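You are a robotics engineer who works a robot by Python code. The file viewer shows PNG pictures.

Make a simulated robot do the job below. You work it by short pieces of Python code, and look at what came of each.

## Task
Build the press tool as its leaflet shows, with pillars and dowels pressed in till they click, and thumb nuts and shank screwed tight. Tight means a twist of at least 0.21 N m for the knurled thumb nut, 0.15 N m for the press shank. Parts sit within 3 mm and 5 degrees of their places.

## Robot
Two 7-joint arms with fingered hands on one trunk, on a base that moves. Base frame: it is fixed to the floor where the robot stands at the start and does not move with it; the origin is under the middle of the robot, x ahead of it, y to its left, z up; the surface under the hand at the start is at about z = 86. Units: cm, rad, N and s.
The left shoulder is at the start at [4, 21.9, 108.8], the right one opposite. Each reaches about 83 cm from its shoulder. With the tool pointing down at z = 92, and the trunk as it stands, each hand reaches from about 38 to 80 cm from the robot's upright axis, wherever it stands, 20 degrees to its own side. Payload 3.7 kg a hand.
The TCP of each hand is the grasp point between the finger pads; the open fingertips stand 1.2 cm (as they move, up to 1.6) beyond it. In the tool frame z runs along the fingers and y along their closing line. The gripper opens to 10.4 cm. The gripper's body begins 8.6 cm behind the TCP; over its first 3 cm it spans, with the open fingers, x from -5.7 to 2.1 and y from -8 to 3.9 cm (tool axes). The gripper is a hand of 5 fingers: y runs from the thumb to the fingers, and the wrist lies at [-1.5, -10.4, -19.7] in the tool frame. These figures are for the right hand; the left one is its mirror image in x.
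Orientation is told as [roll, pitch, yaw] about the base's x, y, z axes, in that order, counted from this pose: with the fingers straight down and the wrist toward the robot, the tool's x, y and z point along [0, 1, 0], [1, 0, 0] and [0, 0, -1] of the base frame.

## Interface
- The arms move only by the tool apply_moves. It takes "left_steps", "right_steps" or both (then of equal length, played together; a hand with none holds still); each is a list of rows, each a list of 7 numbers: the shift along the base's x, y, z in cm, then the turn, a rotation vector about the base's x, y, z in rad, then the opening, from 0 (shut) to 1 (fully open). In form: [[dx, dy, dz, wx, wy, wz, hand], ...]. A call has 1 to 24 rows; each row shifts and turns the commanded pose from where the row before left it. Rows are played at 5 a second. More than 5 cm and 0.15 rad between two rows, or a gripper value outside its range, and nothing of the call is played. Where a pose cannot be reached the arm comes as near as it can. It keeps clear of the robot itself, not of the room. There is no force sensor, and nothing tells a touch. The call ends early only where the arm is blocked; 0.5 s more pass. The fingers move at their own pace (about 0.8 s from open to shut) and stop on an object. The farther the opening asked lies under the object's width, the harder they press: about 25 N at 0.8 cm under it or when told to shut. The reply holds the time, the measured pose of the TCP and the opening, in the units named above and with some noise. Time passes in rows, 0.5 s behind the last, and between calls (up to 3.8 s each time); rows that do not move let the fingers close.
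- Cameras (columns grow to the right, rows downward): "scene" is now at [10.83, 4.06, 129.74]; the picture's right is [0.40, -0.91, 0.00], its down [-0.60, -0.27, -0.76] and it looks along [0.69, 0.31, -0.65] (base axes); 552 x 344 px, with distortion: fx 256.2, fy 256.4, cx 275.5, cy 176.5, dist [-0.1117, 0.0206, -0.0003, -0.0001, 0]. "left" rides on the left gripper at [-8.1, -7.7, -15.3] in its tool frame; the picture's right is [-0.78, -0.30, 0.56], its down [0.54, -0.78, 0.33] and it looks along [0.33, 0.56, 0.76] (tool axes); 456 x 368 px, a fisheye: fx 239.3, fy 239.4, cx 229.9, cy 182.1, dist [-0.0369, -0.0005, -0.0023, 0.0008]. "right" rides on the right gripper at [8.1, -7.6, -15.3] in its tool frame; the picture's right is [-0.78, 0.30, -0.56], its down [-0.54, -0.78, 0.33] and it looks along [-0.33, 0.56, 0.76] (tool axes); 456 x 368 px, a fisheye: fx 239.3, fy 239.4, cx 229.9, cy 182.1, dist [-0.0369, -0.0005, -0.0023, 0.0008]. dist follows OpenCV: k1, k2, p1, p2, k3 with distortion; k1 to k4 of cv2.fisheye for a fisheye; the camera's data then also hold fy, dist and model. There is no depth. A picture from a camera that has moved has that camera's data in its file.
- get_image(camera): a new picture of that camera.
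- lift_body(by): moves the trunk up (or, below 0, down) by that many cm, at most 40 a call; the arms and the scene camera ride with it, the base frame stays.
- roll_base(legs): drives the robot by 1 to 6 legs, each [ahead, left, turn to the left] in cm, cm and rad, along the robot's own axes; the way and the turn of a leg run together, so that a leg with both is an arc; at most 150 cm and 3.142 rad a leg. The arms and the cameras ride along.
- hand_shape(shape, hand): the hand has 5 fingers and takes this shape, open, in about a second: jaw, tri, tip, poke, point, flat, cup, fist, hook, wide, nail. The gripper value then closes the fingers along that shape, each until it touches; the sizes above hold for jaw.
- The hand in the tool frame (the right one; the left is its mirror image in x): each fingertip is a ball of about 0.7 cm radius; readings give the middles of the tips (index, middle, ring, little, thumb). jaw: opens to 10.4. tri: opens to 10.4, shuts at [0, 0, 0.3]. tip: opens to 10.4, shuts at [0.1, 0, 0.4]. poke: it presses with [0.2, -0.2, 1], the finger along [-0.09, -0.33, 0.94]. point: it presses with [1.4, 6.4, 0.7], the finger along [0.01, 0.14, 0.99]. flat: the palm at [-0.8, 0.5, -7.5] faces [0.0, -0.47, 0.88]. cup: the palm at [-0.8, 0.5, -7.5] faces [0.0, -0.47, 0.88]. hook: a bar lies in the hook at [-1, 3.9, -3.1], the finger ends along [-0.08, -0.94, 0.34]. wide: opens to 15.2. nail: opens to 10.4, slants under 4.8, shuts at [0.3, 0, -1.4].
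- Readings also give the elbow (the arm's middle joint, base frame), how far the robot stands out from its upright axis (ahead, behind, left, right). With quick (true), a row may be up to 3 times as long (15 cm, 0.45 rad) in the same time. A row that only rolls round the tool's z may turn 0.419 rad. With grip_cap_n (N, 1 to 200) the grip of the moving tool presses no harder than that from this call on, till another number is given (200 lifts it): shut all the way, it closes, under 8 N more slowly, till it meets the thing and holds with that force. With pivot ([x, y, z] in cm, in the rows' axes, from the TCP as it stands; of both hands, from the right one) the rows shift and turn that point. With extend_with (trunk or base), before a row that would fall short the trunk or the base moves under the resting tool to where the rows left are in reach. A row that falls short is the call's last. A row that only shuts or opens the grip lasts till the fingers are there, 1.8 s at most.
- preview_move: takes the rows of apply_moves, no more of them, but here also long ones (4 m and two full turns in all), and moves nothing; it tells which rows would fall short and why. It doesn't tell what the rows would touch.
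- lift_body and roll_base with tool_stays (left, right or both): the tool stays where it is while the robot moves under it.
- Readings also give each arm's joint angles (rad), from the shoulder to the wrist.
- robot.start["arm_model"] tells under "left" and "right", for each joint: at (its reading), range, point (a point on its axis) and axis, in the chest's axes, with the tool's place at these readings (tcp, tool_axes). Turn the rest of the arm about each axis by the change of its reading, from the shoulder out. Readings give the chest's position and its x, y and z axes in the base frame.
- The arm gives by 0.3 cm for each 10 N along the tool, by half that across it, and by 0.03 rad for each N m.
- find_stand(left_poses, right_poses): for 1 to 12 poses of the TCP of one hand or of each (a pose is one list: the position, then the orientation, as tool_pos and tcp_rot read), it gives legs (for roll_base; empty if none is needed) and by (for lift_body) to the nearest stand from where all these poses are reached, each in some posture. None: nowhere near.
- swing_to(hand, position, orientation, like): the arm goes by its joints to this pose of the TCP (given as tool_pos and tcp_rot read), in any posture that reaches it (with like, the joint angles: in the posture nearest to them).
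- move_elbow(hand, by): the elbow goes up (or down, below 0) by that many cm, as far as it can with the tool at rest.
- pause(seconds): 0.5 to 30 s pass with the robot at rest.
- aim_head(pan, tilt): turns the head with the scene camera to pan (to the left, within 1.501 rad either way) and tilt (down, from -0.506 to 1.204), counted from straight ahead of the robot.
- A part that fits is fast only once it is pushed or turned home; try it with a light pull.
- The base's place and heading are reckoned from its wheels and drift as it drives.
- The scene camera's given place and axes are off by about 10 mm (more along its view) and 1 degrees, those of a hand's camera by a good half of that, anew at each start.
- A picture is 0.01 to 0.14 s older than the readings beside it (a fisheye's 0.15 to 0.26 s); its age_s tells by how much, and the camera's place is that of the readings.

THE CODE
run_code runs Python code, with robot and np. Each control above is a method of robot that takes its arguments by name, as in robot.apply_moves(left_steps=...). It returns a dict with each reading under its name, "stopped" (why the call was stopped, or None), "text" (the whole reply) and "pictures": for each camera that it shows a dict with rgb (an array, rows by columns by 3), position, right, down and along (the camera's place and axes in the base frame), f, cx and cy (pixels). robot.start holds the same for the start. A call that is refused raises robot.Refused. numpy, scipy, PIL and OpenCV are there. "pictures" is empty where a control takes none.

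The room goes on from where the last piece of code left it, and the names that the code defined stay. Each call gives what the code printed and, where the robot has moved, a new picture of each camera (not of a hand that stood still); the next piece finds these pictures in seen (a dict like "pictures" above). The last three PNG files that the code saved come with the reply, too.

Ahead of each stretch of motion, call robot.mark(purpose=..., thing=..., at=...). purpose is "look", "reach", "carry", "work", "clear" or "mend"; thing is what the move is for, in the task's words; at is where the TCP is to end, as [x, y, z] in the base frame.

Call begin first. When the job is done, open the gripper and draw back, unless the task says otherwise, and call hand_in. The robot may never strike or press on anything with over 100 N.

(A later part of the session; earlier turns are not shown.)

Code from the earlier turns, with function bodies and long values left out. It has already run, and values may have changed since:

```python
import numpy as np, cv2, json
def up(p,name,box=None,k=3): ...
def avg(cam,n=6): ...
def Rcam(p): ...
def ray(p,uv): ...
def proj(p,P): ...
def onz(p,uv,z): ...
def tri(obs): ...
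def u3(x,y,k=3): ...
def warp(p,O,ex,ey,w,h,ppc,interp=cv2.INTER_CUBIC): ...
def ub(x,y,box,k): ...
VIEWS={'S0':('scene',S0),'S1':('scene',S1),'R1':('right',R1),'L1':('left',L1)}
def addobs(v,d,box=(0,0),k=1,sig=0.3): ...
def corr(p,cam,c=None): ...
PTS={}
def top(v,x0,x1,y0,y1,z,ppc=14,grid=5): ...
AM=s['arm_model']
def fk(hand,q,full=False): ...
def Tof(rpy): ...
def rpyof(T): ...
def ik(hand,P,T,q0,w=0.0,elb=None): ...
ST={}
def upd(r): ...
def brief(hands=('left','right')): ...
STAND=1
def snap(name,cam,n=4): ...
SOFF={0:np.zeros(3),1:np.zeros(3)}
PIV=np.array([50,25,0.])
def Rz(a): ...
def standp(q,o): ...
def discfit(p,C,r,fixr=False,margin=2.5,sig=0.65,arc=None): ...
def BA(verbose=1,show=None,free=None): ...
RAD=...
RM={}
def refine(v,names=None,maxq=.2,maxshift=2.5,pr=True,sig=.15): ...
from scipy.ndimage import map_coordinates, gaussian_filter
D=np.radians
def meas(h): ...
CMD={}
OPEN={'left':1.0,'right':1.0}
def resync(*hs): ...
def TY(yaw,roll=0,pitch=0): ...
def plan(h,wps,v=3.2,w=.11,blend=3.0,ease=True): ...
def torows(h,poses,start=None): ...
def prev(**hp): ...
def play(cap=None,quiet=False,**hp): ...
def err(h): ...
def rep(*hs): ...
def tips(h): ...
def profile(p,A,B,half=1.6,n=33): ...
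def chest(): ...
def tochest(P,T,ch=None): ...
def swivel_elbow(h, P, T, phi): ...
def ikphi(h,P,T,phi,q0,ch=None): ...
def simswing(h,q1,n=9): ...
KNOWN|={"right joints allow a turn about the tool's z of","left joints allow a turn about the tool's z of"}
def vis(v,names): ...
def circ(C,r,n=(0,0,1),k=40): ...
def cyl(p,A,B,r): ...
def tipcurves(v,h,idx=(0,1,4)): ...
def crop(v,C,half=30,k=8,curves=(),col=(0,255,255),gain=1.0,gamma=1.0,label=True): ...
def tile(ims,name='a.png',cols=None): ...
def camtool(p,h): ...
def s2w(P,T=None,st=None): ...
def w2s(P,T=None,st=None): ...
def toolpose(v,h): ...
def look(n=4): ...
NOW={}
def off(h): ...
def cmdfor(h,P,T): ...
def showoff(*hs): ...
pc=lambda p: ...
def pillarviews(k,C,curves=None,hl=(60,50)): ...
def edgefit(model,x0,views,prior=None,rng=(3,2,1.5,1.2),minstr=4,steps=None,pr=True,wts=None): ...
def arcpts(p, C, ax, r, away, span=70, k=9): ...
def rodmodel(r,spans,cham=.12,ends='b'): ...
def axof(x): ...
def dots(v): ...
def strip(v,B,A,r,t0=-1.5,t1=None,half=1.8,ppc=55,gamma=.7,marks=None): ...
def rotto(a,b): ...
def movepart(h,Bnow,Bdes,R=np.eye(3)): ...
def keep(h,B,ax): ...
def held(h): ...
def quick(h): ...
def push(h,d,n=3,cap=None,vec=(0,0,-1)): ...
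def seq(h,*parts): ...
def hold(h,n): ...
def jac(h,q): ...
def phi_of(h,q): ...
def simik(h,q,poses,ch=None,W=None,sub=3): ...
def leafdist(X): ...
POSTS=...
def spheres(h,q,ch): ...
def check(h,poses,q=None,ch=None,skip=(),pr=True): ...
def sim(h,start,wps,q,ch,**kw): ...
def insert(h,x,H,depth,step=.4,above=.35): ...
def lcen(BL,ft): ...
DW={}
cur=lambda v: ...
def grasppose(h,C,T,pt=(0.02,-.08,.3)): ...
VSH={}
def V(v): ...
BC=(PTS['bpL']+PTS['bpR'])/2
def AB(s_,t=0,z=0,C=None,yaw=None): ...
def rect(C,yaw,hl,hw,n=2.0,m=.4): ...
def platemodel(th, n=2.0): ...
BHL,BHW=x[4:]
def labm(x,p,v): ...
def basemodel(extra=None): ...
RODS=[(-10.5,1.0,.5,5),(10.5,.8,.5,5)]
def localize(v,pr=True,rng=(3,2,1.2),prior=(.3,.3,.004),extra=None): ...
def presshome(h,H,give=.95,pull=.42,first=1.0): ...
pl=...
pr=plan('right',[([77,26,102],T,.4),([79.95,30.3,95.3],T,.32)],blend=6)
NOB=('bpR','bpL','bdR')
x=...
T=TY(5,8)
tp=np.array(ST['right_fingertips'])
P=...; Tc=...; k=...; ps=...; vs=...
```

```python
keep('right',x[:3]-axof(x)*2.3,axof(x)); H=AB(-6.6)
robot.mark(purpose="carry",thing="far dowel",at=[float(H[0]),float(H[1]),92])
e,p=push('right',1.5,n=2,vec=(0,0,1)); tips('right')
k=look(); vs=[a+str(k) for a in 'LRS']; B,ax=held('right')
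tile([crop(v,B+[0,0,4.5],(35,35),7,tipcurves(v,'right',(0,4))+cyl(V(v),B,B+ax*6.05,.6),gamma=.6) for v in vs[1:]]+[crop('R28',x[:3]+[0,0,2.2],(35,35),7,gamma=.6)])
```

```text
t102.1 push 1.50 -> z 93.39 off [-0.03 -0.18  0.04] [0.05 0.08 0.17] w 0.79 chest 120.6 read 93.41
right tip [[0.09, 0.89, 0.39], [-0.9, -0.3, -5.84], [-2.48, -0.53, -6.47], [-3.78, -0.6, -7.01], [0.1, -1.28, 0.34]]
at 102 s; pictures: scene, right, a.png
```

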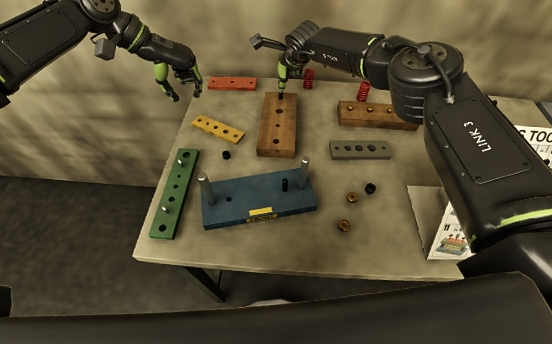

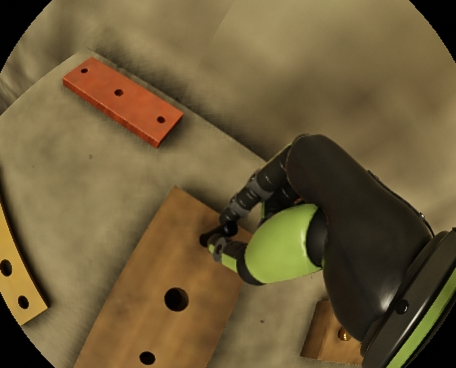

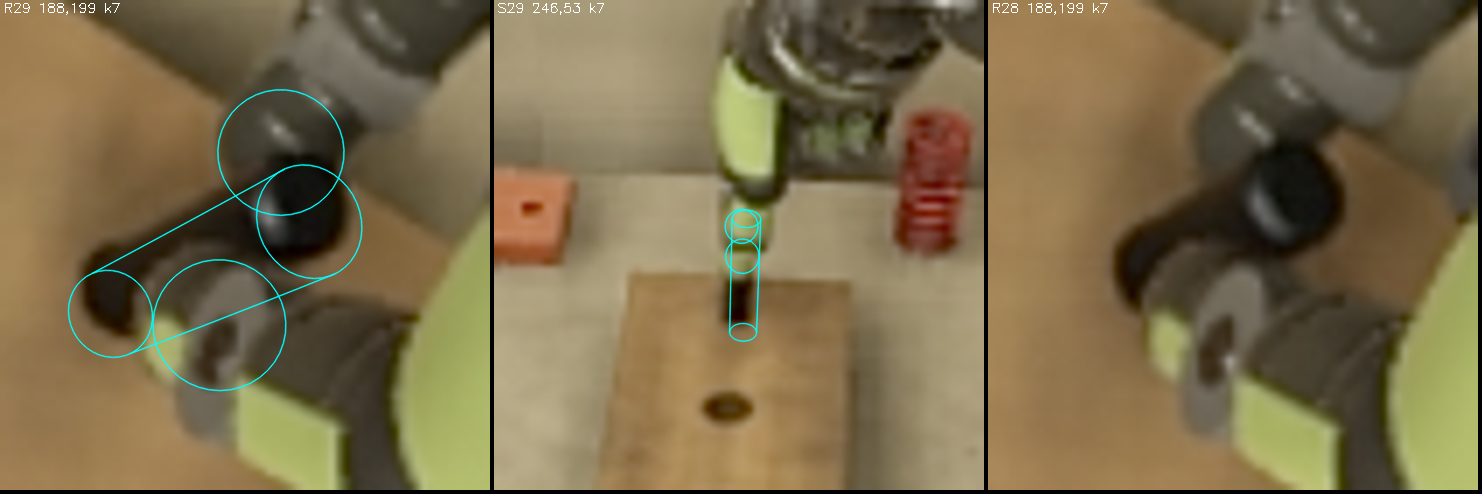

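```python
B,ax=held('right'); B=B+Rz(D(5))@np.array([.2,.1,0]); keep('right',B,ax)
P,Tc=movepart('right',B,H+[0,0,1.2],Rz(D(14))@rotto(ax,[0,0,1])); P0=CMD['right'][0]
ps=seq('right',([(P0+[0,0,1.6],None)],dict(v=1.1,ease=False)),([(P0+[-1,0,6.5],None),(P+[3,-2,6],Tc),(P+[0.3,-.7,2.5],Tc),(P,Tc)],dict(v=2.8,blend=2.5)))
check('right',ps); play(right=ps); tips('right')
k=look(); showoff('right'); vs=[a+str(k) for a in 'LRS']; B,ax=held('right'); print(B-H,np.degrees(ax[:2]))
FREEH=[]
for v in vs: localize(v)
tile([strip(v,B,B+ax*6.1,.6,ppc=70,half=2,t0=-2.8,gamma=.55,marks=[circ(H,.62,k=25)]) for v in vs])
```

```text
right 20 rows; clear: leaf 7.5(elbow,0), pilL 2.6(hand,19) | margin 0.43 j4 | end q [ 1.91  0.07 -2.07  2.06 -2.2   1.1  -1.  ] phi 122 elb [ 45.   9. 130.] miss 0.0
t107.0 right [43.71, 39.36, 95.18] rpy [ 8.02  1.03 18.96] err [-0.02 -0.01  0.12] [ 0.23 -0.11  0.08] w 0.67 elb [45.31, 8.46, 129.84] q [1.88, 0.1, -2.05, 2.07, -2.22, 1.13, -1.02] chestz 120.8
right tip [[0.18, 0.9, 0.41], [-0.93, -0.19, -5.86], [-2.48, -0.53, -6.47], [-3.7, -0.45, -7.09], [0.15, -1.22, 0.38]]
right cam-derived [43.82 39.2  95.  ] [ 8.    0.91 18.84] minus cmd [ 0.09 -0.17 -0.06] [ 0.25 -0.23 -0.04]
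[0.15 0.04 1.1 ] [-0.32 -0.2 ]
localize L30 [ 0.15 -0.03] 0.25 deg n 124 sd [0.01 0.02]
localize R30 [ 0.3  -0.04] 0.11 deg n 109 sd [0.01 0.01]
localize S30 [-0.02 -0.  ] 0.00 deg n 123 sd [0.02 0.01]
at 107 s; pictures: scene, right, a.png
```

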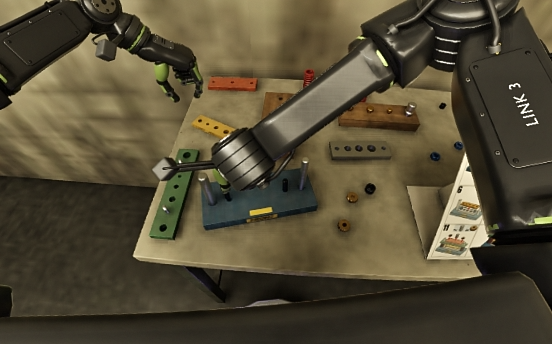

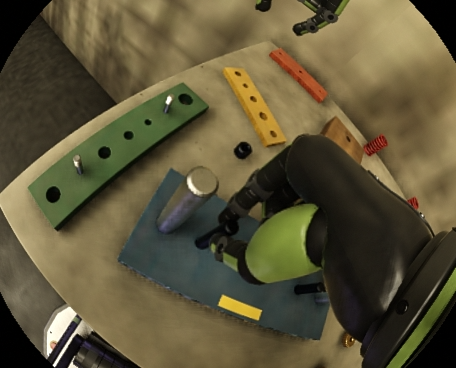

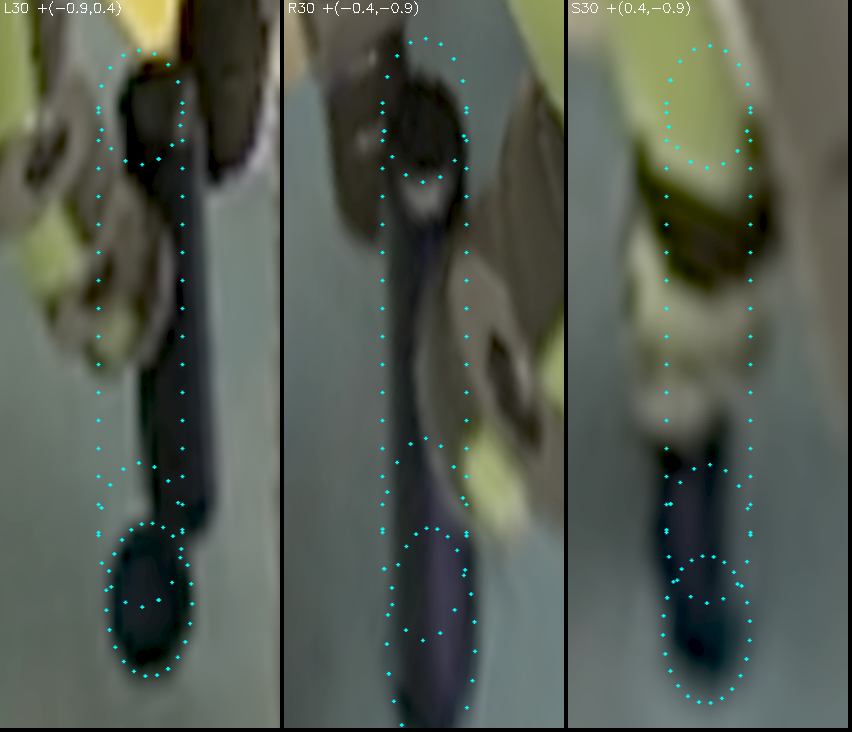

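```python
x=edgefit(rodmodel(.6,{'L':(.6,2.0,'b'),'R':(.6,3.5,'t'),'S':(.5,1.2,'')},cham=.15),np.r_[B+[-.58,.1,.1],.06,-.01,6.05,.6],vs,prior=[.3,.3,.3,.06,.06,.1,.02],rng=(2.5,1.5,1),minstr=5);print(x[:3]-H,np.degrees(x[3:5]),x[5:])
tile([strip(v,x[:3],x[:3]+axof(x)*x[5],.6,ppc=70,half=1.6,t0=-2.8,gamma=.55,marks=[circ(H,.62,k=25)]) for v in vs]+[crop(v,x[:3]+[0,0,2.5],(26,32),10,dots(v),gamma=.55) for v in vs[:2]])
```

```text
edgefit L30 n15 med0.08 R30 n21 med0.19 S30 n6 med0.11 sd [0.028, 0.018, 0.062, 0.016, 0.007, 0.093, 0.01]
[-0.45  0.08  1.37] [2.83 0.33] [6.03 0.57]
at 107 s; pictures: a.png
```

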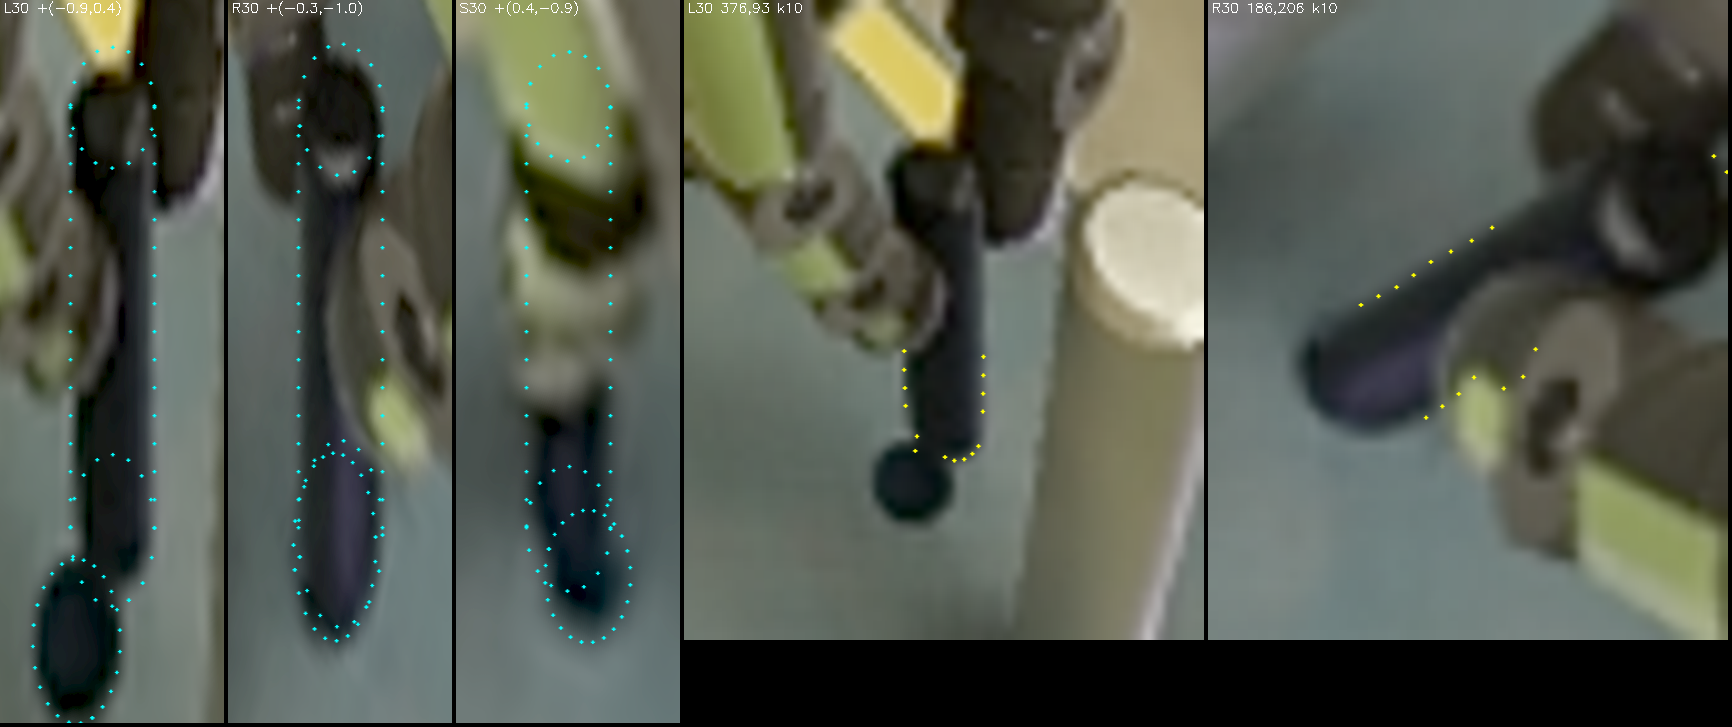

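```python
robot.mark(purpose="work",thing="far dowel",at=[float(H[0]),float(H[1]),91.7])
x[2]=H[2]+1.15
e0=off('right')[0].copy()
g=insert('right',x,H,1.2); tips('right'); k=look(); vs=[a+str(k) for a in 'LRS']
for v in vs: localize(v)
tile([strip(v,H,H+[0,0,5],.6,ppc=60,half=1.6,t0=-1.5,gamma=.55) for v in vs])
```

```text
t108.7 right [43.9, 39.26, 92.92] rpy [ 7.22 -2.01 18.96] err [-0.03  0.    0.19] [ 0.12 -0.41  0.07] w 0.68 elb [45.96, 8.72, 126.21] q [1.78, 0.09, -2.06, 2.08, -2.35, 1.22, -0.99] chestz 120.55
foot [-0.16  0.12 -0.97] give [-0.17  0.15  0.23]
right tip [[0.18, 0.9, 0.41], [-0.93, -0.19, -5.86], [-2.48, -0.53, -6.47], [-3.7, -0.45, -7.09], [0.15, -1.22, 0.38]]
localize L31 [ 0.18 -0.02] 0.16 deg n 114 sd [0.01 0.02]
localize R31 [0.1  0.06] 0.14 deg n 101 sd [0.01 0.01]
localize S31 [-0.05 -0.01] 0.07 deg n 131 sd [0.02 0.01]
at 109 s; pictures: scene, right, a.png
```

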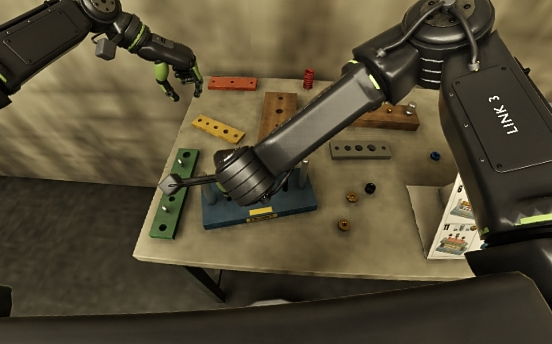

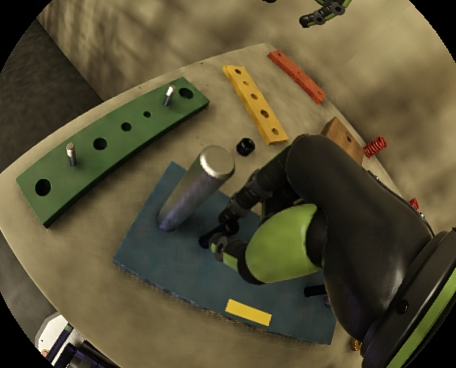

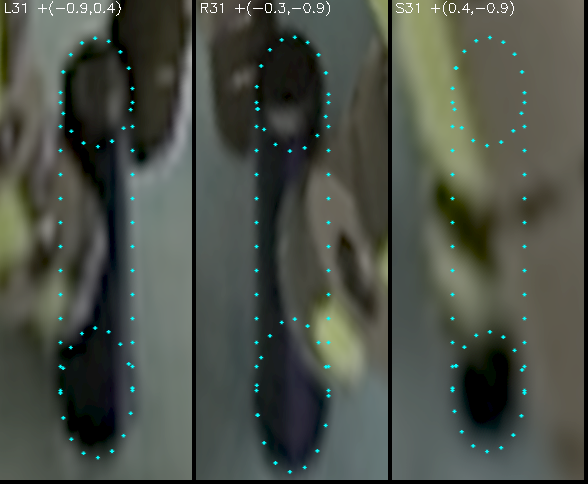

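```python
e,p=push('right',1.9,n=6,cap=24); print('  foot',held('right')[0]-H); tips('right'); z=NOW['right'][0][2]; snap('La','left')
if e[2]>.8:
    e,p=push('right',e[2]+.45,n=3,vec=(0,0,1)); print('  foot',held('right')[0]-H,'rose',NOW['right'][0][2]-z); tips('right')
k=look(); vs=[a+str(k) for a in 'LRS']
for v in ['La']+vs[:2]: localize(v)
tile([strip(v,H,H+[0,0,3.95],.6,ppc=60,half=1.6,t0=-1.5,gamma=.55) for v in ['La']+vs[:2]]+[strip(vs[0],AB(6.6),AB(6.6,0,3.95),.6,ppc=60,half=1.6,t0=-1.5,gamma=.55)])
```

```text
t110.4 push 1.90 -> z 91.69 off [-0.09 -0.2   0.86] [ 0.42 -0.68 -0.02] w 0.64 chest 120.64 read 91.68
  foot [-0.13 -0.02 -2.19]
right tip [[0.12, 0.84, 0.38], [-0.91, -0.34, -5.91], [-2.48, -0.53, -6.47], [-3.7, -0.45, -7.09], [0.21, -1.11, 0.12]]
t111.3 push 1.31 -> z 91.91 off [-0.11 -0.17 -0.23] [-0.16 -0.18 -0.1 ] w 0.51 chest 120.53 read 91.94
  foot [-0.2  -0.04 -1.97] rose 0.21752029358154346
right tip [[0.09, 0.81, 0.47], [-0.91, -0.34, -5.91], [-2.48, -0.53, -6.47], [-3.7, -0.45, -7.09], [0.04, -1.18, 0.17]]
localize La [ 0.18 -0.04] 0.24 deg n 106 sd [0.01 0.02]
localize L32 [0.29 0.04] 0.09 deg n 106 sd [0.01 0.02]
localize R32 [ 0.02 -0.15] -0.01 deg n 88 sd [0.01 0.01]
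at 111 s; pictures: scene, right, a.png
```

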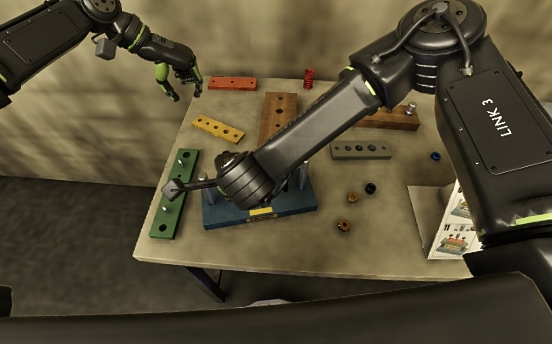

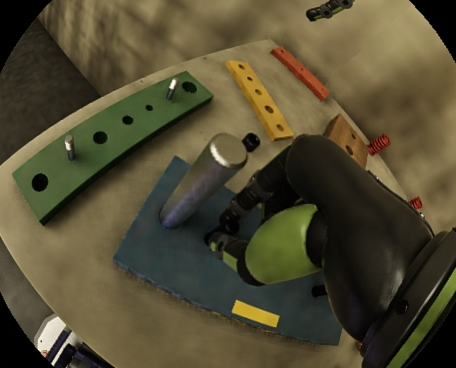

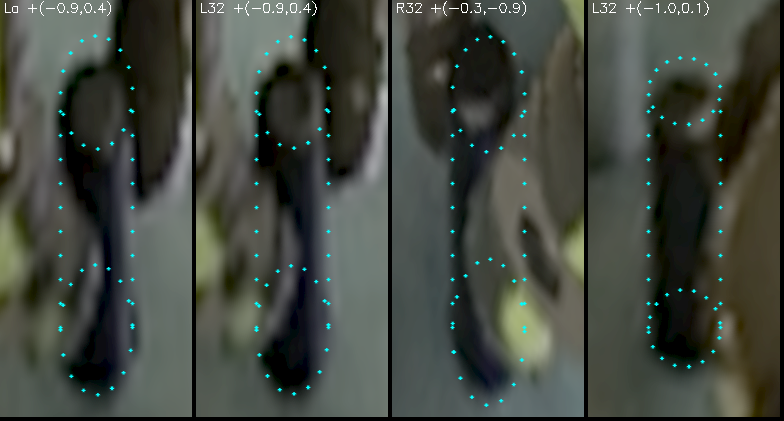

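```python
RODS.append((-6.6,.6,.3,3.0))
def CH(x,y,hd,z): return (np.array([x+.25,y+.45,z]),Rz(D(hd)))
def bestphi(h,P,T,ch,phis=(30,50,70,90,110,130),q0=None,skip=()):
    lo,hi=np.array(AM[h]['range']).T; out=[]
    q0=np.array([1.3,.5,-1.3,1.5,1.3,-1.3,.6]) if q0 is None else q0
    for phi in phis:
        q,e,E=ikphi(h,P,T,phi,q0,ch)
        if e>.05: out.append('%d:x%.0f'%(phi,e)); continue
        S=spheres(h,q,ch); X=np.array([a[0] for a in S]); r=np.array([a[1] for a in S]); arm=np.array([a[2] not in('hand',) for a in S])
        cl=(leafdist(X)-r).min(); cp=min((np.linalg.norm(np.c_[np.maximum(np.hypot(X[:,0]-x_,X[:,1]-y_)-rr,0),np.maximum(X[:,2]-z_,0)],axis=1)-r)[arm].min() for n,(x_,y_,z_,rr) in POSTS.items())
        mg=np.minimum(q-lo,hi-q); out.append('%d:L%.0f P%.0f m%.1f/j%d q2=%.1f'%(phi,cl,cp,mg.min(),mg.argmin()+1,q[1]))
    return ' | '.join(out)
TG=[('die',[63.25,6.7,87.4],6),('ctr16',[45.5,32.9,90],16),('ctr-15',[45.5,32.9,99],-15),('buL',[50.9,5.3,87.4],-50),('spA',[63.5,-15.3,87.3],-75),('spB',[68.6,-24.2,87.3],-60),('buS',[86,-24.3,87.4],-35),('puC',[76.8,-2.7,90.5],-20),('shank',[76.6,-8.6,93],-25),('sgB',[86.5,3.6,91],-10),('sgA',[91,21.5,91],5),('yel',[67.7,47.7,87.3],-24.4)]
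for st_ in((12,-8,-15,120.7),(11,2,-15,120.7)):
    ch=CH(*st_); print(st_,'S',ch[0]+ch[1]@AM['left']['point'][1])
    for nm,P,y in TG: print(' ',nm,bestphi('left',P,TY(y),ch,phis=(50,80,110)))
up(255*(VIEWS['R17'][1]['rgb']/255)**.5,'a.png',box=(0,150,130,340),k=4)
```

```text
(12, -8, -15, 120.7) S [ 21.7   12.45 120.79]
  die 50:L8 P1 m0.4/j6 q2=0.7 | 80:L8 P4 m0.4/j4 q2=1.0 | 110:L8 P9 m0.4/j3 q2=1.0
  ctr16 50:L25 P8 m0.0/j2 q2=2.6 | 80:L25 P8 m0.1/j2 q2=2.5 | 110:L25 P8 m0.1/j4 q2=2.2
  ctr-15 50:L26 P12 m0.1/j2 q2=2.5 | 80:L26 P12 m0.2/j2 q2=2.4 | 110:L26 P12 m0.2/j2 q2=2.4
  buL 50:L9 P5 m0.2/j4 q2=0.7 | 80:L9 P5 m0.2/j4 q2=1.2 | 110:L9 P6 m0.2/j4 q2=1.3
  spA 50:L5 P-1 m0.8/j6 q2=0.4 | 80:L5 P3 m1.0/j4 q2=0.6 | 110:L5 P11 m0.5/j3 q2=0.5
  spB 50:L5 P7 m0.6/j2 q2=0.2 | 80:L5 P8 m0.7/j2 q2=0.3 | 110:L5 P11 m0.6/j3 q2=0.2
  buS 50:x4 | 80:x4 | 110:x4
  puC 50:L13 P-2 m0.7/j6 q2=0.5 | 80:L14 P5 m1.0/j6 q2=0.7 | 110:L14 P11 m0.6/j3 q2=0.7
  shank 50:L10 P1 m0.7/j6 q2=0.4 | 80:L12 P6 m1.0/j6 q2=0.6 | 110:L12 P11 m0.6/j3 q2=0.6
  sgB 50:L17 P2 m0.9/j2 q2=0.5 | 80:L18 P6 m0.9/j4 q2=0.6 | 110:L19 P11 m0.6/j3 q2=0.6
  sgA 50:L18 P6 m0.4/j4 q2=0.6 | 80:L19 P7 m0.4/j4 q2=0.6 | 110:L19 P10 m0.4/j4 q2=0.6
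  yel 50:L26 P3 m0.8/j6 q2=1.1 | 80:L26 P6 m0.8/j4 q2=1.3 | 110:L26 P9 m0.5/j5 q2=1.5
(11, 2, -15, 120.7) S [ 20.7   22.45 120.79]
  die 50:L8 P-1 m0.3/j6 q2=0.6 | 80:L8 P4 m0.5/j6 q2=0.7 | 110:L8 P9 m0.5/j3 q2=0.7
  ctr16 50:x3 | 80:x3 | 110:x3
  ctr-15 50:x2 | 80:x2 | 110:x2
  buL 50:L9 P1 m0.2/j4 q2=0.7 | 80:L9 P2 m0.2/j4 q2=1.0 | 110:L9 P6 m0.2/j4 q2=0.9
  spA 50:L5 P-1 m0.6/j2 q2=0.2 | 80:L5 P3 m0.7/j2 q2=0.3 | 110:L5 P11 m0.6/j3 q2=0.2
  spB 50:L3 P11 m0.2/j2 q2=-0.2 | 80:L3 P11 m0.3/j2 q2=-0.1 | 110:L3 P11 m0.3/j2 q2=-0.1
  buS 50:x9 | 80:x9 | 110:x9
  puC 50:L14 P-2 m0.7/j2 q2=0.3 | 80:L14 P6 m0.8/j2 q2=0.4 | 110:L14 P11 m0.6/j3 q2=0.4
  shank 50:L11 P2 m0.6/j2 q2=0.2 | 80:L12 P7 m0.7/j2 q2=0.3 | 110:L12 P11 m0.6/j3 q2=0.3
  sgB 50:L18 P4 m0.6/j2 q2=0.2 | 80:L19 P7 m0.7/j4 q2=0.3 | 110:L19 P11 m0.6/j3 q2=0.3
  sgA 50:L22 P6 m0.4/j4 q2=0.4 | 80:L24 P8 m0.4/j4 q2=0.4 | 110:L25 P10 m0.4/j4 q2=0.4
  yel 50:L33 P3 m0.8/j6 q2=0.9 | 80:L33 P8 m1.1/j1 q2=1.2 | 110:L33 P11 m0.8/j5 q2=1.5
at 111 s; pictures: a.png
```

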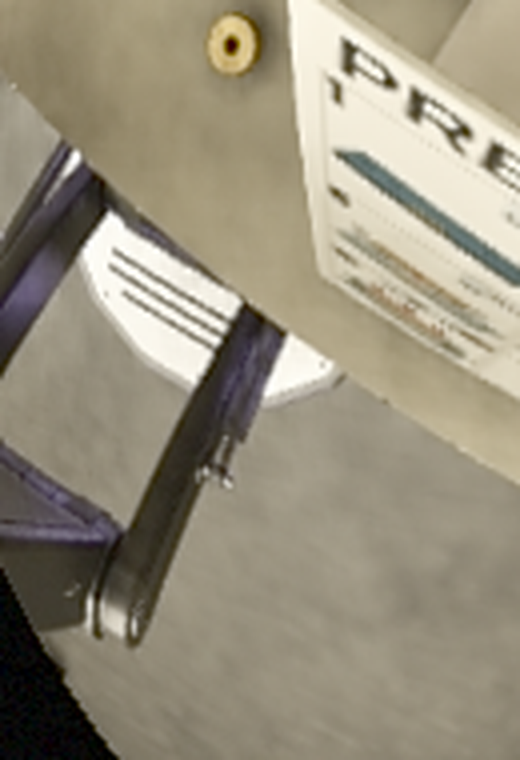

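```python
p=V('S17'); c,R=chest()
sil=[(40,316),(150,311),(230,306),(330,296),(420,286),(500,275)]
print('front bound at bench height',(onz(p,sil,86)-c)@R)
for z in(28,60): print('bars',z,(onz(V('R17'),[ub(125,625,(0,150),4),ub(260,320,(0,150),4),ub(85,185,(0,150),4)],z)-c)@R)
qR=np.array([1.9,.4,-1.9,1.5,-1.7,1.,-1.8])
TGR=[('ctr16',[45.5,32.9,90],16,0),('dL',[43.7,39.3,91],16,8),('spA',[63.5,-15.3,87.3],-90,0),('spA',[63.5,-15.3,87.3],-90,-15),('spB',[68.6,-24.2,87.3],-90,0),('spB',[68.6,-24.2,87.3],-90,-15),('buS',[86,-24.3,87.4],-40,0),('puA',[76.5,9.2,90.5],-30,0),('puC',[76.8,-2.7,90.5],-50,0),('shank',[76.6,-8.6,93],-50,0),('sgB',[86.5,3.6,91],-20,0),('sgA',[91,21.5,91],15,0)]
for st_ in((11,14,25,123),(11,8,32,123)):
    ch=CH(*st_); print(st_,'SR',ch[0]+ch[1]@AM['right']['point'][1],'SL',ch[0]+ch[1]@AM['left']['point'][1])
    for nm,P,y,ro in TGR: print('  R',nm,y,ro,bestphi('right',P,TY(y,ro),ch,phis=(90,105,120,135),q0=qR))
    for nm,P,y in (TG[0],TG[1],TG[3],TG[-1],('green',[46,53.2,87.5],-88.7)): print('  L',nm,bestphi('left',P,TY(y),ch,phis=(80,100,120)))
```

```text
front bound at bench height [[ 14.8   46.52 -34.41]
 [ 15.19  23.05 -34.44]
 [ 15.26   7.19 -34.46]
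 [ 15.33 -12.6  -34.49]
 [ 14.88 -31.8  -34.52]
 [ 14.34 -51.42 -34.55]]
bars 28 [[-67.49   1.27 -92.79]
 [ -9.21 -10.35 -92.58]
 [ -6.23  18.18 -92.53]]
bars 60 [[-34.24  -9.96 -60.67]
 [  5.82 -17.96 -60.53]
 [  7.88   1.66 -60.5 ]]
(11, 14, 25, 123) SR [ 24.16  -3.88 123.03] SL [  5.63  35.84 123.09]
  R ctr16 16 0 90:L4 P8 m0.3/j6 q2=0.2 | 105:L8 P8 m0.5/j6 q2=0.1 | 120:L12 P8 m0.4/j3 q2=-0.0 | 135:L16 P8 m0.2/j3 q2=-0.1
  R dL 16 8 90:L7 P7 m0.4/j5 q2=0.1 | 105:L10 P7 m0.4/j2 q2=-0.0 | 120:L14 P7 m0.3/j2 q2=-0.1 | 135:L16 P7 m0.2/j2 q2=-0.2
  R spA -90 0 90:L-5 P8 m0.1/j6 q2=1.2 | 105:L-1 P8 m0.3/j6 q2=1.3 | 120:L2 P8 m0.1/j3 q2=1.2 | 135:L3 P8 m0.0/j3 q2=1.1
  R spA -90 -15 90:L-4 P5 m0.0/j6 q2=1.2 | 105:L-1 P5 m0.2/j6 q2=1.2 | 120:L3 P5 m0.3/j3 q2=1.1 | 135:L5 P5 m0.0/j3 q2=1.0
  R spB -90 0 90:L-5 P9 m0.3/j6 q2=1.3 | 105:L-2 P9 m0.4/j6 q2=1.3 | 120:L2 P9 m0.2/j3 q2=1.3 | 135:L3 P9 m0.0/j3 q2=1.2
  R spB -90 -15 90:L-4 P8 m0.2/j6 q2=1.2 | 105:L-1 P8 m0.3/j6 q2=1.2 | 120:L2 P8 m0.4/j3 q2=1.2 | 135:L5 P8 m0.0/j3 q2=1.1
  R buS -40 0 90:L-5 P10 m0.6/j5 q2=1.1 | 105:L-3 P10 m0.8/j5 q2=1.1 | 120:L-1 P10 m0.5/j3 q2=1.1 | 135:L2 P10 m0.1/j3 q2=1.0
  R puA -30 0 90:L-1 P18 m0.5/j5 q2=0.8 | 105:L2 P18 m0.6/j5 q2=0.7 | 120:L7 P18 m0.3/j3 q2=0.7 | 135:L9 P18 m0.1/j3 q2=0.5
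  R puC -50 0 90:L-4 P12 m0.4/j6 q2=1.0 | 105:L1 P12 m0.6/j6 q2=0.9 | 120:L6 P12 m0.3/j3 q2=0.9 | 135:L9 P12 m0.0/j3 q2=0.7
  R shank -50 0 90:L-3 P11 m0.4/j6 q2=1.1 | 105:L2 P11 m0.6/j6 q2=1.1 | 120:L7 P11 m0.2/j3 q2=1.0 | 135:L9 P11 m0.0/j3 q2=0.9
  R sgB -20 0 90:L-1 P11 m0.5/j5 q2=0.8 | 105:L2 P11 m0.7/j5 q2=0.8 | 120:L5 P11 m0.4/j3 q2=0.7 | 135:L7 P11 m0.1/j3 q2=0.6
  R sgA 15 0 90:x1 | 105:x1 | 120:x1 | 135:x1
  L die 80:x3 | 100:x3 | 120:x3
  L ctr16 80:L25 P8 m0.4/j4 q2=0.5 | 100:L25 P8 m0.4/j4 q2=0.4 | 120:L25 P8 m0.3/j3 q2=0.3
  L buL 80:L9 P5 m0.2/j2 q2=-0.2 | 100:L9 P6 m0.2/j2 q2=-0.2 | 120:L9 P6 m0.1/j2 q2=-0.3
  L yel 80:L46 P10 m0.6/j2 q2=0.2 | 100:L46 P11 m0.6/j2 q2=0.2 | 120:L46 P11 m0.4/j3 q2=0.2
  L green 80:L53 P13 m0.6/j6 q2=0.7 | 100:L53 P13 m0.7/j5 q2=0.7 | 120:L53 P13 m0.3/j5 q2=0.6
(11, 8, 32, 123) SR [ 26.3   -8.17 123.03] SL [  3.07  29.   123.09]
  R ctr16 16 0 90:L3 P8 m0.3/j6 q2=0.1 | 105:L7 P8 m0.5/j2 q2=0.1 | 120:L11 P8 m0.4/j2 q2=-0.0 | 135:L14 P8 m0.2/j3 q2=-0.1
  R dL 16 8 90:L5 P7 m0.4/j5 q2=0.0 | 105:L8 P7 m0.4/j2 q2=-0.0 | 120:L12 P7 m0.3/j2 q2=-0.1 | 135:L14 P7 m0.2/j2 q2=-0.2
  R spA -90 0 90:L-4 P8 m0.1/j6 q2=1.3 | 105:L-1 P8 m0.3/j6 q2=1.3 | 120:L4 P8 m0.1/j3 q2=1.2 | 135:L4 P8 m0.0/j3 q2=1.2
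  R spA -90 -15 90:L-6 P5 m0.0/j6 q2=1.2 | 105:L-1 P5 m0.2/j6 q2=1.2 | 120:L4 P5 m0.2/j3 q2=1.1 | 135:L7 P5 m0.0/j3 q2=1.1
  R spB -90 0 90:L-4 P9 m0.2/j6 q2=1.3 | 105:L-0 P9 m0.4/j6 q2=1.4 | 120:L3 P9 m0.0/j3 q2=1.3 | 135:L3 P9 m0.0/j3 q2=1.3
  R spB -90 -15 90:L-4 P8 m0.1/j6 q2=1.2 | 105:L-2 P8 m0.3/j6 q2=1.3 | 120:L3 P8 m0.3/j3 q2=1.2 | 135:L5 P8 m0.0/j3 q2=1.2
  R buS -40 0 90:L-6 P10 m0.5/j5 q2=1.2 | 105:L-2 P10 m0.6/j5 q2=1.2 | 120:L1 P10 m0.4/j3 q2=1.2 | 135:L5 P10 m0.0/j3 q2=1.1
  R puA -30 0 90:L-0 P18 m0.4/j6 q2=0.8 | 105:L3 P18 m0.6/j6 q2=0.8 | 120:L6 P18 m0.3/j3 q2=0.7 | 135:L9 P18 m0.0/j3 q2=0.6
  R puC -50 0 90:L-1 P12 m0.3/j6 q2=1.0 | 105:L3 P12 m0.5/j6 q2=1.0 | 120:L7 P12 m0.3/j3 q2=0.9 | 135:L9 P12 m0.0/j3 q2=0.8
  R shank -50 0 90:L-3 P11 m0.4/j6 q2=1.2 | 105:L3 P11 m0.5/j6 q2=1.2 | 120:L8 P11 m0.1/j3 q2=1.0 | 135:L9 P11 m0.0/j3 q2=1.0
  R sgB -20 0 90:L-0 P11 m0.5/j5 q2=0.8 | 105:L3 P11 m0.7/j5 q2=0.8 | 120:L5 P11 m0.4/j3 q2=0.8 | 135:L7 P11 m0.1/j3 q2=0.7
  R sgA 15 0 90:x1 | 105:x1 | 120:x1 | 135:x1
  L die 80:x2 | 100:x2 | 120:x2
  L ctr16 80:L25 P8 m0.4/j4 q2=0.5 | 100:L25 P8 m0.4/j4 q2=0.5 | 120:L25 P8 m0.3/j3 q2=0.3
  L buL 80:L9 P6 m0.3/j2 q2=-0.1 | 100:L9 P6 m0.2/j2 q2=-0.2 | 120:L9 P6 m0.1/j2 q2=-0.3
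  L yel 80:x1 | 100:x1 | 120:x1
  L green 80:L50 P13 m0.4/j6 q2=0.4 | 100:L50 P13 m0.5/j6 q2=0.5 | 120:L50 P13 m0.3/j5 q2=0.4
at 111 s; pictures: none, as the robot has not moved
```

```python
BA(0)
PL={}
def plate0(a,b):
    C=(PTS[a]+PTS[b])/2; d=PTS[b]-PTS[a]; return C,np.arctan2(d[0],-d[1])
def pm2():
    near={}
    def m(x,p,v):
        C=x[:3];hl,hw,th=x[4:7]; s_=np.linspace(-.93,.93,20)*hl; t=np.linspace(-.75,.75,6)*hw; out=[]
        for e,(ss,tt,ns,nt) in enumerate(((s_,hw,0,1),(s_,-hw,0,-1),(-hl,t,-1,0),(hl,t,1,0))):
            if (v,e) not in near: near[v,e]=(p['position']-AB(ns*hl,nt*hw,0,C,x[3]))@(AB(ns,nt,0,C,x[3])-C)>0
            out.append(AB(ss,tt,-th if near[v,e] else 0,C,x[3]))
        return out
    return m
ims=[]
for nm,(a,b),hl,hw,th,vv,hs in(('die',('d0','d4'),8.1,2.6,1.3,['R4','L4','R19','L6','L22','R18','R26'],'d0 d1 d2 d3 d4'),('yel',('y0','y4'),8.1,2.1,.7,['L10','L26','R12','R13','R2','R30'],'y0 y1 y2 y3 y4'),('grn',('g0','g4'),12.4,2.6,1.3,['R14','L10','R2','R30','L2','R31'],'g0 g1 g2 g3 g4'),('red',('r0','r2'),8.1,2.6,1.0,['R27','R12','R10','R28','R2','L2'],'r0 r1 r2')):
    C,yw=plate0(a,b); x=edgefit(pm2(),np.r_[C,yw,hl,hw,th],vv,prior=[.3,.3,.02,.02,.5,.5,.3],rng=(5,3,2,1.2),pr=False)
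    u=AB(1,0,0,C,yw)-C; PL[nm]=x
    print(nm,x[:3],'yaw %.2f'%np.degrees(x[3]),'hl,hw,th',x[4:],'holes s',[round(float((PTS[h]-C)@u),2) for h in hs.split()],'r',[round(float(np.median(list(RM[h].values()))),2) for h in hs.split()],'C-holes',x[:3]-C)
    ims.append(crop(vv[0],x[:3],(90,70) if nm=='grn' else (65,70),4,rect(x[:3],x[3],x[4],x[5])+rect(x[:3]-[0,0,x[6]],x[3],x[4],x[5]),gamma=.8))
tile(ims,cols=2)
```

```text
die [63.4   6.74 87.18] yaw 6.09 hl,hw,th [8.21 2.66 1.98] holes s [-6.62, -3.61, -0.5, 3.1, 6.62] r [0.61, 0.91, 1.07, 1.21, 0.61] C-holes [ 0.18 -0.01 -0.02]
yel [67.86 47.67 86.63] yaw -24.16 hl,hw,th [8.22 2.22 0.98] holes s [-6.61, -3.62, -0.51, 3.1, 6.61] r [0.56, 0.44, 0.59, 0.75, 0.58] C-holes [ 0.06 -0.02 -0.04]
grn [46.15 53.38 87.3 ] yaw -88.86 hl,hw,th [12.55  2.76  0.02] holes s [-10.5, -3.62, -0.51, 3.1, 10.5] r [1.02, 0.39, 0.56, 0.72, 0.84] C-holes [0.04 0.01 0.06]
red [89.8  47.32 87.07] yaw 0.75 hl,hw,th [8.2  2.74 0.25] holes s [-6.62, -0.02, 6.62] r [0.37, 0.44, 0.35] C-holes [ 0.13 -0.07  0.01]
at 111 s; pictures: a.png
```

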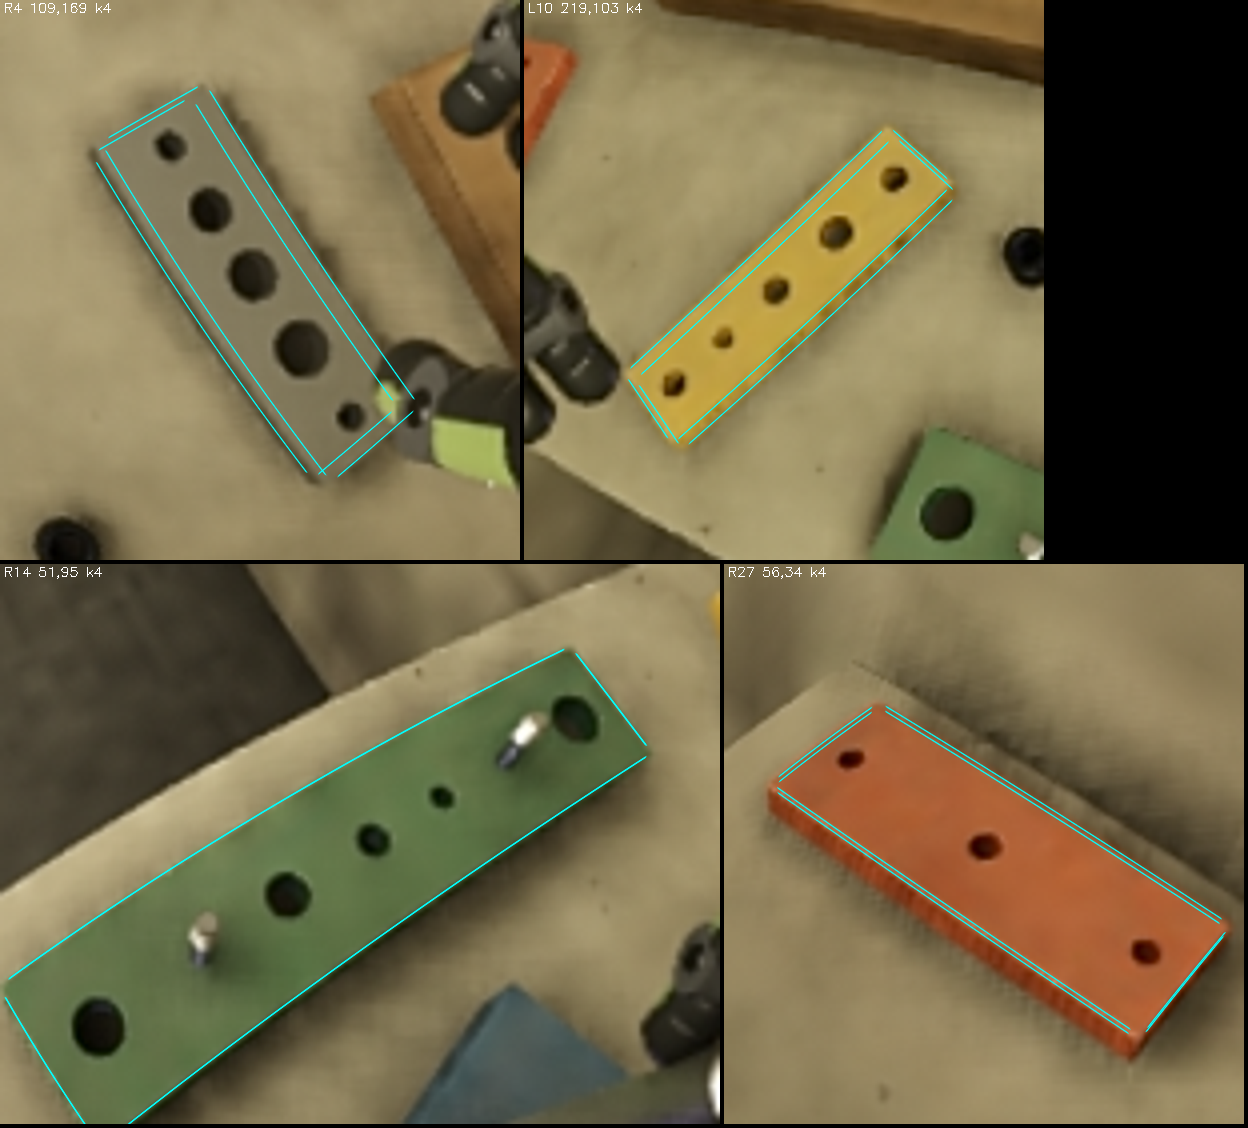

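```python
BA(1,['bpL','bpR','d0','d4','y0','y4','g0','g4','r0','r2','nutA','spA','pNb'])
print(BC)
def ortho(v,C,half,z,ppc):
    return warp(V(v),[C[0]+half,C[1]+half,z],[0,-1,0],[-1,0,0],2*half,2*half,ppc).astype(float).mean(2)
def hp(a): return a-gaussian_filter(a,6)
for C,vv in(((77,18),['L4','R4','L19','R19','L6']),((76,44),['R12','R13','R27','L10','R11']),((58,16),['R4','L4','L21','L6','R19']),((36,14),['L6','L21','L22','R4','R17'])):
    sc=[];zs=np.arange(84.8,87.0,.1)
    for z in zs:
        I=[hp(ortho(v,C,3.5,z,10)).ravel() for v in vv]; I=[(a-a.mean())/(a.std()+1e-6) for a in I]
        sc.append(np.mean([np.mean(I[i]*I[j]) for i in range(len(I)) for j in range(i)]))
    print(C,'z %.2f ncc %.2f'%(zs[np.argmax(sc)],max(sc)))
```

```text
scene [-0.    1.31 -1.57] [ 0.63 -0.07 -0.49] sd [0.05 0.11 0.12] [0.05 0.04 0.04]
left [0.03 0.11 0.34] [ 0.37 -0.47  0.02] sd [0.09 0.06 0.12] [0.04 0.05 0.04]
right [ 0.18 -0.06  1.1 ] [-0.21 -0.31 -0.23] sd [0.09 0.06 0.12] [0.04 0.05 0.04]
stand 0 [-0.06  0.4 ] 0.17360056693418544
L26 10 rms 0.14 del [-0.01 -0.05 -0.01] [ 0.07 -0.04 -0.1 ] []
R26 13 rms 0.06 del [-0.01 -0.   -0.  ] [ 0.03 -0.04 -0.06] []
S26 15 rms 0.12 del [0. 0. 0.] [ 0.02 -0.   -0.01] []
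L27 11 rms 0.14 del [ 0.01  0.03 -0.01] [-0.05  0.06  0.01] []
R27 2 rms 0.11 del [-0.04 -0.   -0.03] [ 0.03 -0.14 -0.04] []
S27 15 rms 0.09 del [ 0.01 -0.01  0.  ] [ 0.03 -0.01 -0.05] []
bpL [42.59 42.98 88.43] [0.04 0.04 0.15]
bpR [48.48 22.83 88.42] [0.04 0.03 0.15]
d0 [62.52 13.33 87.2 ] [0.04 0.03 0.15]
d4 [63.92  0.17 87.2 ] [0.04 0.04 0.15]
y0 [70.51 53.72 86.67] [0.04 0.04 0.15]
y4 [65.09 41.67 86.67] [0.04 0.03 0.15]
g0 [56.61 53.58 87.24] [0.04 0.04 0.15]
g4 [35.61 53.15 87.24] [0.04 0.04 0.15]
r0 [89.59 54.01 87.06] [0.05 0.04 0.15]
r2 [89.75 40.77 87.07] [0.05 0.04 0.15]
nutA [47.8  10.18 86.9 ] [0.06 0.05 0.16]
spA [ 63.43 -15.26  86.22] [0.1  0.12 0.2 ]
pNb [61.84 29.8  88.69] [0.11 0.07 0.18]
[45.53 32.93 88.65]
(77, 18) z 85.60 ncc 0.83
(76, 44) z 85.70 ncc 0.74
(58, 16) z 86.20 ncc 0.51
(36, 14) z 87.00 ncc 0.40
at 111 s; pictures: none, as the robot has not moved
```

```python
BC=(PTS['bpL']+PTS['bpR']+PTS['bdL']+PTS['bdR'])/4; dd=PTS['bpR']-PTS['bpL']; BYAW=np.arctan2(dd[0],-dd[1]); print(BC,np.degrees(BYAW)); VSH.clear()
def side(v,C,yaw,hl,hw,t=-1,z0=-3.5,z1=1,ppc=60,w=7):
    O=AB(-w/2,t*hw,z1,C,yaw); im=warp(V(v),O,AB(1,0,0,C,yaw)-np.array(C),[0,0,-1],w,z1-z0,ppc); im=(255*(im/255.)**.6).astype(np.uint8).copy()
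    for z in np.arange(0,z0,-.5): cv2.line(im,(0,int((z1-z)*ppc)),(25 if z%1==0 else 12,int((z1-z)*ppc)),(0,255,255),1)
    cv2.putText(im,v,(30,12),0,.45,(255,255,255),1); return im
PL['die']=np.r_[plate0('d0','d4')[0],plate0('d0','d4')[1],8.2,2.7,1.5]
for nm,a,b,hl,hw in(('yel','y0','y4',8.2,2.2),('grn','g0','g4',12.5,2.7),('red','r0','r2',8.2,2.7)): PL[nm]=np.r_[plate0(a,b)[0],plate0(a,b)[1],hl,hw,1.3]
tile([side('S2',BC,BYAW,BHL,BHW),side('S17',BC,BYAW,BHL,BHW),side('S2',PL['die'][:3],PL['die'][3],8.2,2.7),side('L21',PL['die'][:3],PL['die'][3],8.2,2.7),side('R27',PL['red'][:3],PL['red'][3],8.2,2.7),side('R30',PL['yel'][:3],PL['yel'][3],8.2,2.2),side('R4',PL['grn'][:3],PL['grn'][3],8.2,2.7,t=1),side('R31',PL['grn'][:3],PL['grn'][3],8.2,2.7,t=1)],cols=4)
```

```text
[45.54 32.91 88.42] 16.308448759659917
at 111 s; pictures: a.png
```

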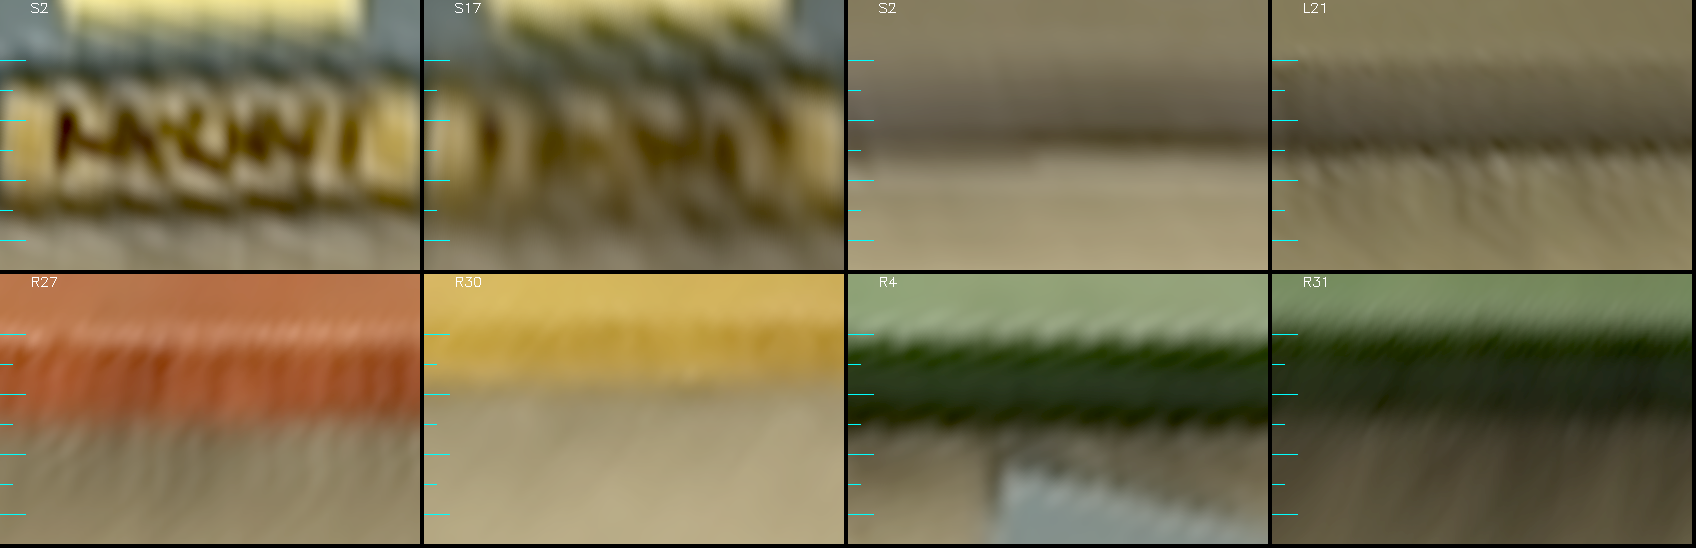

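```python
ZT=85.63; BTH=2.8
P,T=CMD['right']; P=P-[0,0,.35]
pr=seq('right',[(P,T,.13),(P,T,.27),(P+[0,-0.1,.8],T,.3)],([(P+[0,-1.5,7],T),([47,22,116],TY(8)),([44,-6,125],TY(-15))],dict(blend=6)))
Q=check('right',pr); prev(right=pr)
robot.mark(purpose="clear",thing="far dowel",at=[44,-6,125])
play(right=pr)
def roll(x,y,hd,**kw):
    global STAND
    x0,y0,h0=ST['robot x, y, heading']; tgt=w2s([x,y,0]); dth=D(hd)-SOFF[STAND][2]-h0
    d=Rz(-(h0+dth/2))@(tgt-[x0,y0,0]); d=d/(np.sinc(dth/2/np.pi))
    before={h:(CMD[h][0]-meas(h)[0]) for h in CMD}; t0=ST['t']
    r=upd(robot.roll_base(legs=[[float(d[0]),float(d[1]),float(dth)]],**kw))
    x1,y1,h1=ST['robot x, y, heading']
    for h in CMD:
        if kw.get('tool_stays') in(h,'both'): continue
        R=Rz(h1-h0); CMD[h]=(R@(CMD[h][0]-[x0,y0,0])+[x1,y1,0],R@CMD[h][1])
    SOFF[max(SOFF)+1]=SOFF[STAND].copy(); STAND=max(SOFF)
    print('rolled in %.1f s'%(ST['t']-t0),r['stopped'],{k:v for k,v in r.items() if k not in KNOWN},'at',s2w([x1,y1,0])[:2],'%.1f'%np.degrees(h1+SOFF[STAND][2]),'stands out',ST['stands out'])
def fixstand(v,**kw):
    x=localize(v,rng=(6,4,2.5,1.5),prior=(1,1,.02),**kw); d,a,c=VSH.pop(v)
    o=SOFF[STAND]; Q0=Rz(-a)@(s2w(PIV)-c-d)+c; SOFF[STAND]=np.r_[(Q0-PIV)[:2],o[2]-a]; print('stand',STAND,SOFF[STAND][:2],np.degrees(SOFF[STAND][2]))
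robot.mark(purpose="reach",thing="die plate",at=[63.2,6.7,87])
roll(9,12,16); rep('left','right')
upd(robot.hand_shape(shape='tri',hand='left')); OPEN['left']=1.0
k=look(); vs=[a+str(k) for a in 'LRS']; fixstand(vs[2]); localize(vs[2]); localize(vs[0]); showoff('left')
tile([crop(vs[2],BC+[5,-10,0],(130,70),4,rect(BC,BYAW,BHL,BHW)+rect(PL['die'][:3],*PL['die'][3:6]),gamma=.8)])
```

```text
right 24 rows; clear: leaf 10.8(elbow,0), pilL 2.2(hand,1) | margin 0.01 j6 | end q [ 2.72  1.42 -1.75  2.19 -1.49  2.   -2.06] phi 61 elb [ 24. -26. 126.] miss 0.0
right 24 rows: every row is in reach
t117.5 right [43.81, -6.06, 125.0] rpy [  0.23  -0.34 -14.73] err [-0.19 -0.06  0.  ] [ 0.13 -0.39  0.28] w 3.23 elb [23.36, -25.81, 126.26] q [2.68, 1.43, -1.71, 2.2, -1.49, 1.99, -2.06] chestz 120.66
rolled in 1.9 s None {} at [ 9.2  12.54] 15.9 stands out [63.8, 31.1, 45.5, 60.0]
t119.4 left [60.08, 42.55, 104.1] rpy [  0.     0.23 -64.11] err [-0.34 -0.38  0.1 ] [0.21 0.1  0.1 ] w 3.21 elb [27.68, 58.34, 123.13] q [1.66, 0.63, -1.63, 1.18, 2.15, -1.18, -0.95] chestz 120.69
t119.4 right [48.9, -15.29, 124.95] rpy [ 0.17 -0.23 -8.82] err [-0.25 -0.79 -0.05] [ 0.13 -0.25  0.39] w 3.23 elb [30.76, -36.62, 126.43] q [2.68, 1.43, -1.71, 2.2, -1.49, 1.99, -2.06] chestz 120.69
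localize S33 [-0.09 -0.03] 0.08 deg n 153 sd [0.01 0.01]
stand 2 [0.08 0.02] -0.07983201955453328
localize S33 [-0.  0.] 0.00 deg n 153 sd [0.01 0.01]
localize L33 [ 0.14 -0.03] 0.58 deg n 148 sd [0.01 0.01]
left cam-derived [ 60.11  42.73 103.98] [  0.07   0.11 -64.06] minus cmd [-0.31 -0.2  -0.02] [ 0.13 -0.02  0.15]
at 120 s; pictures: scene, right, left, a.png
```

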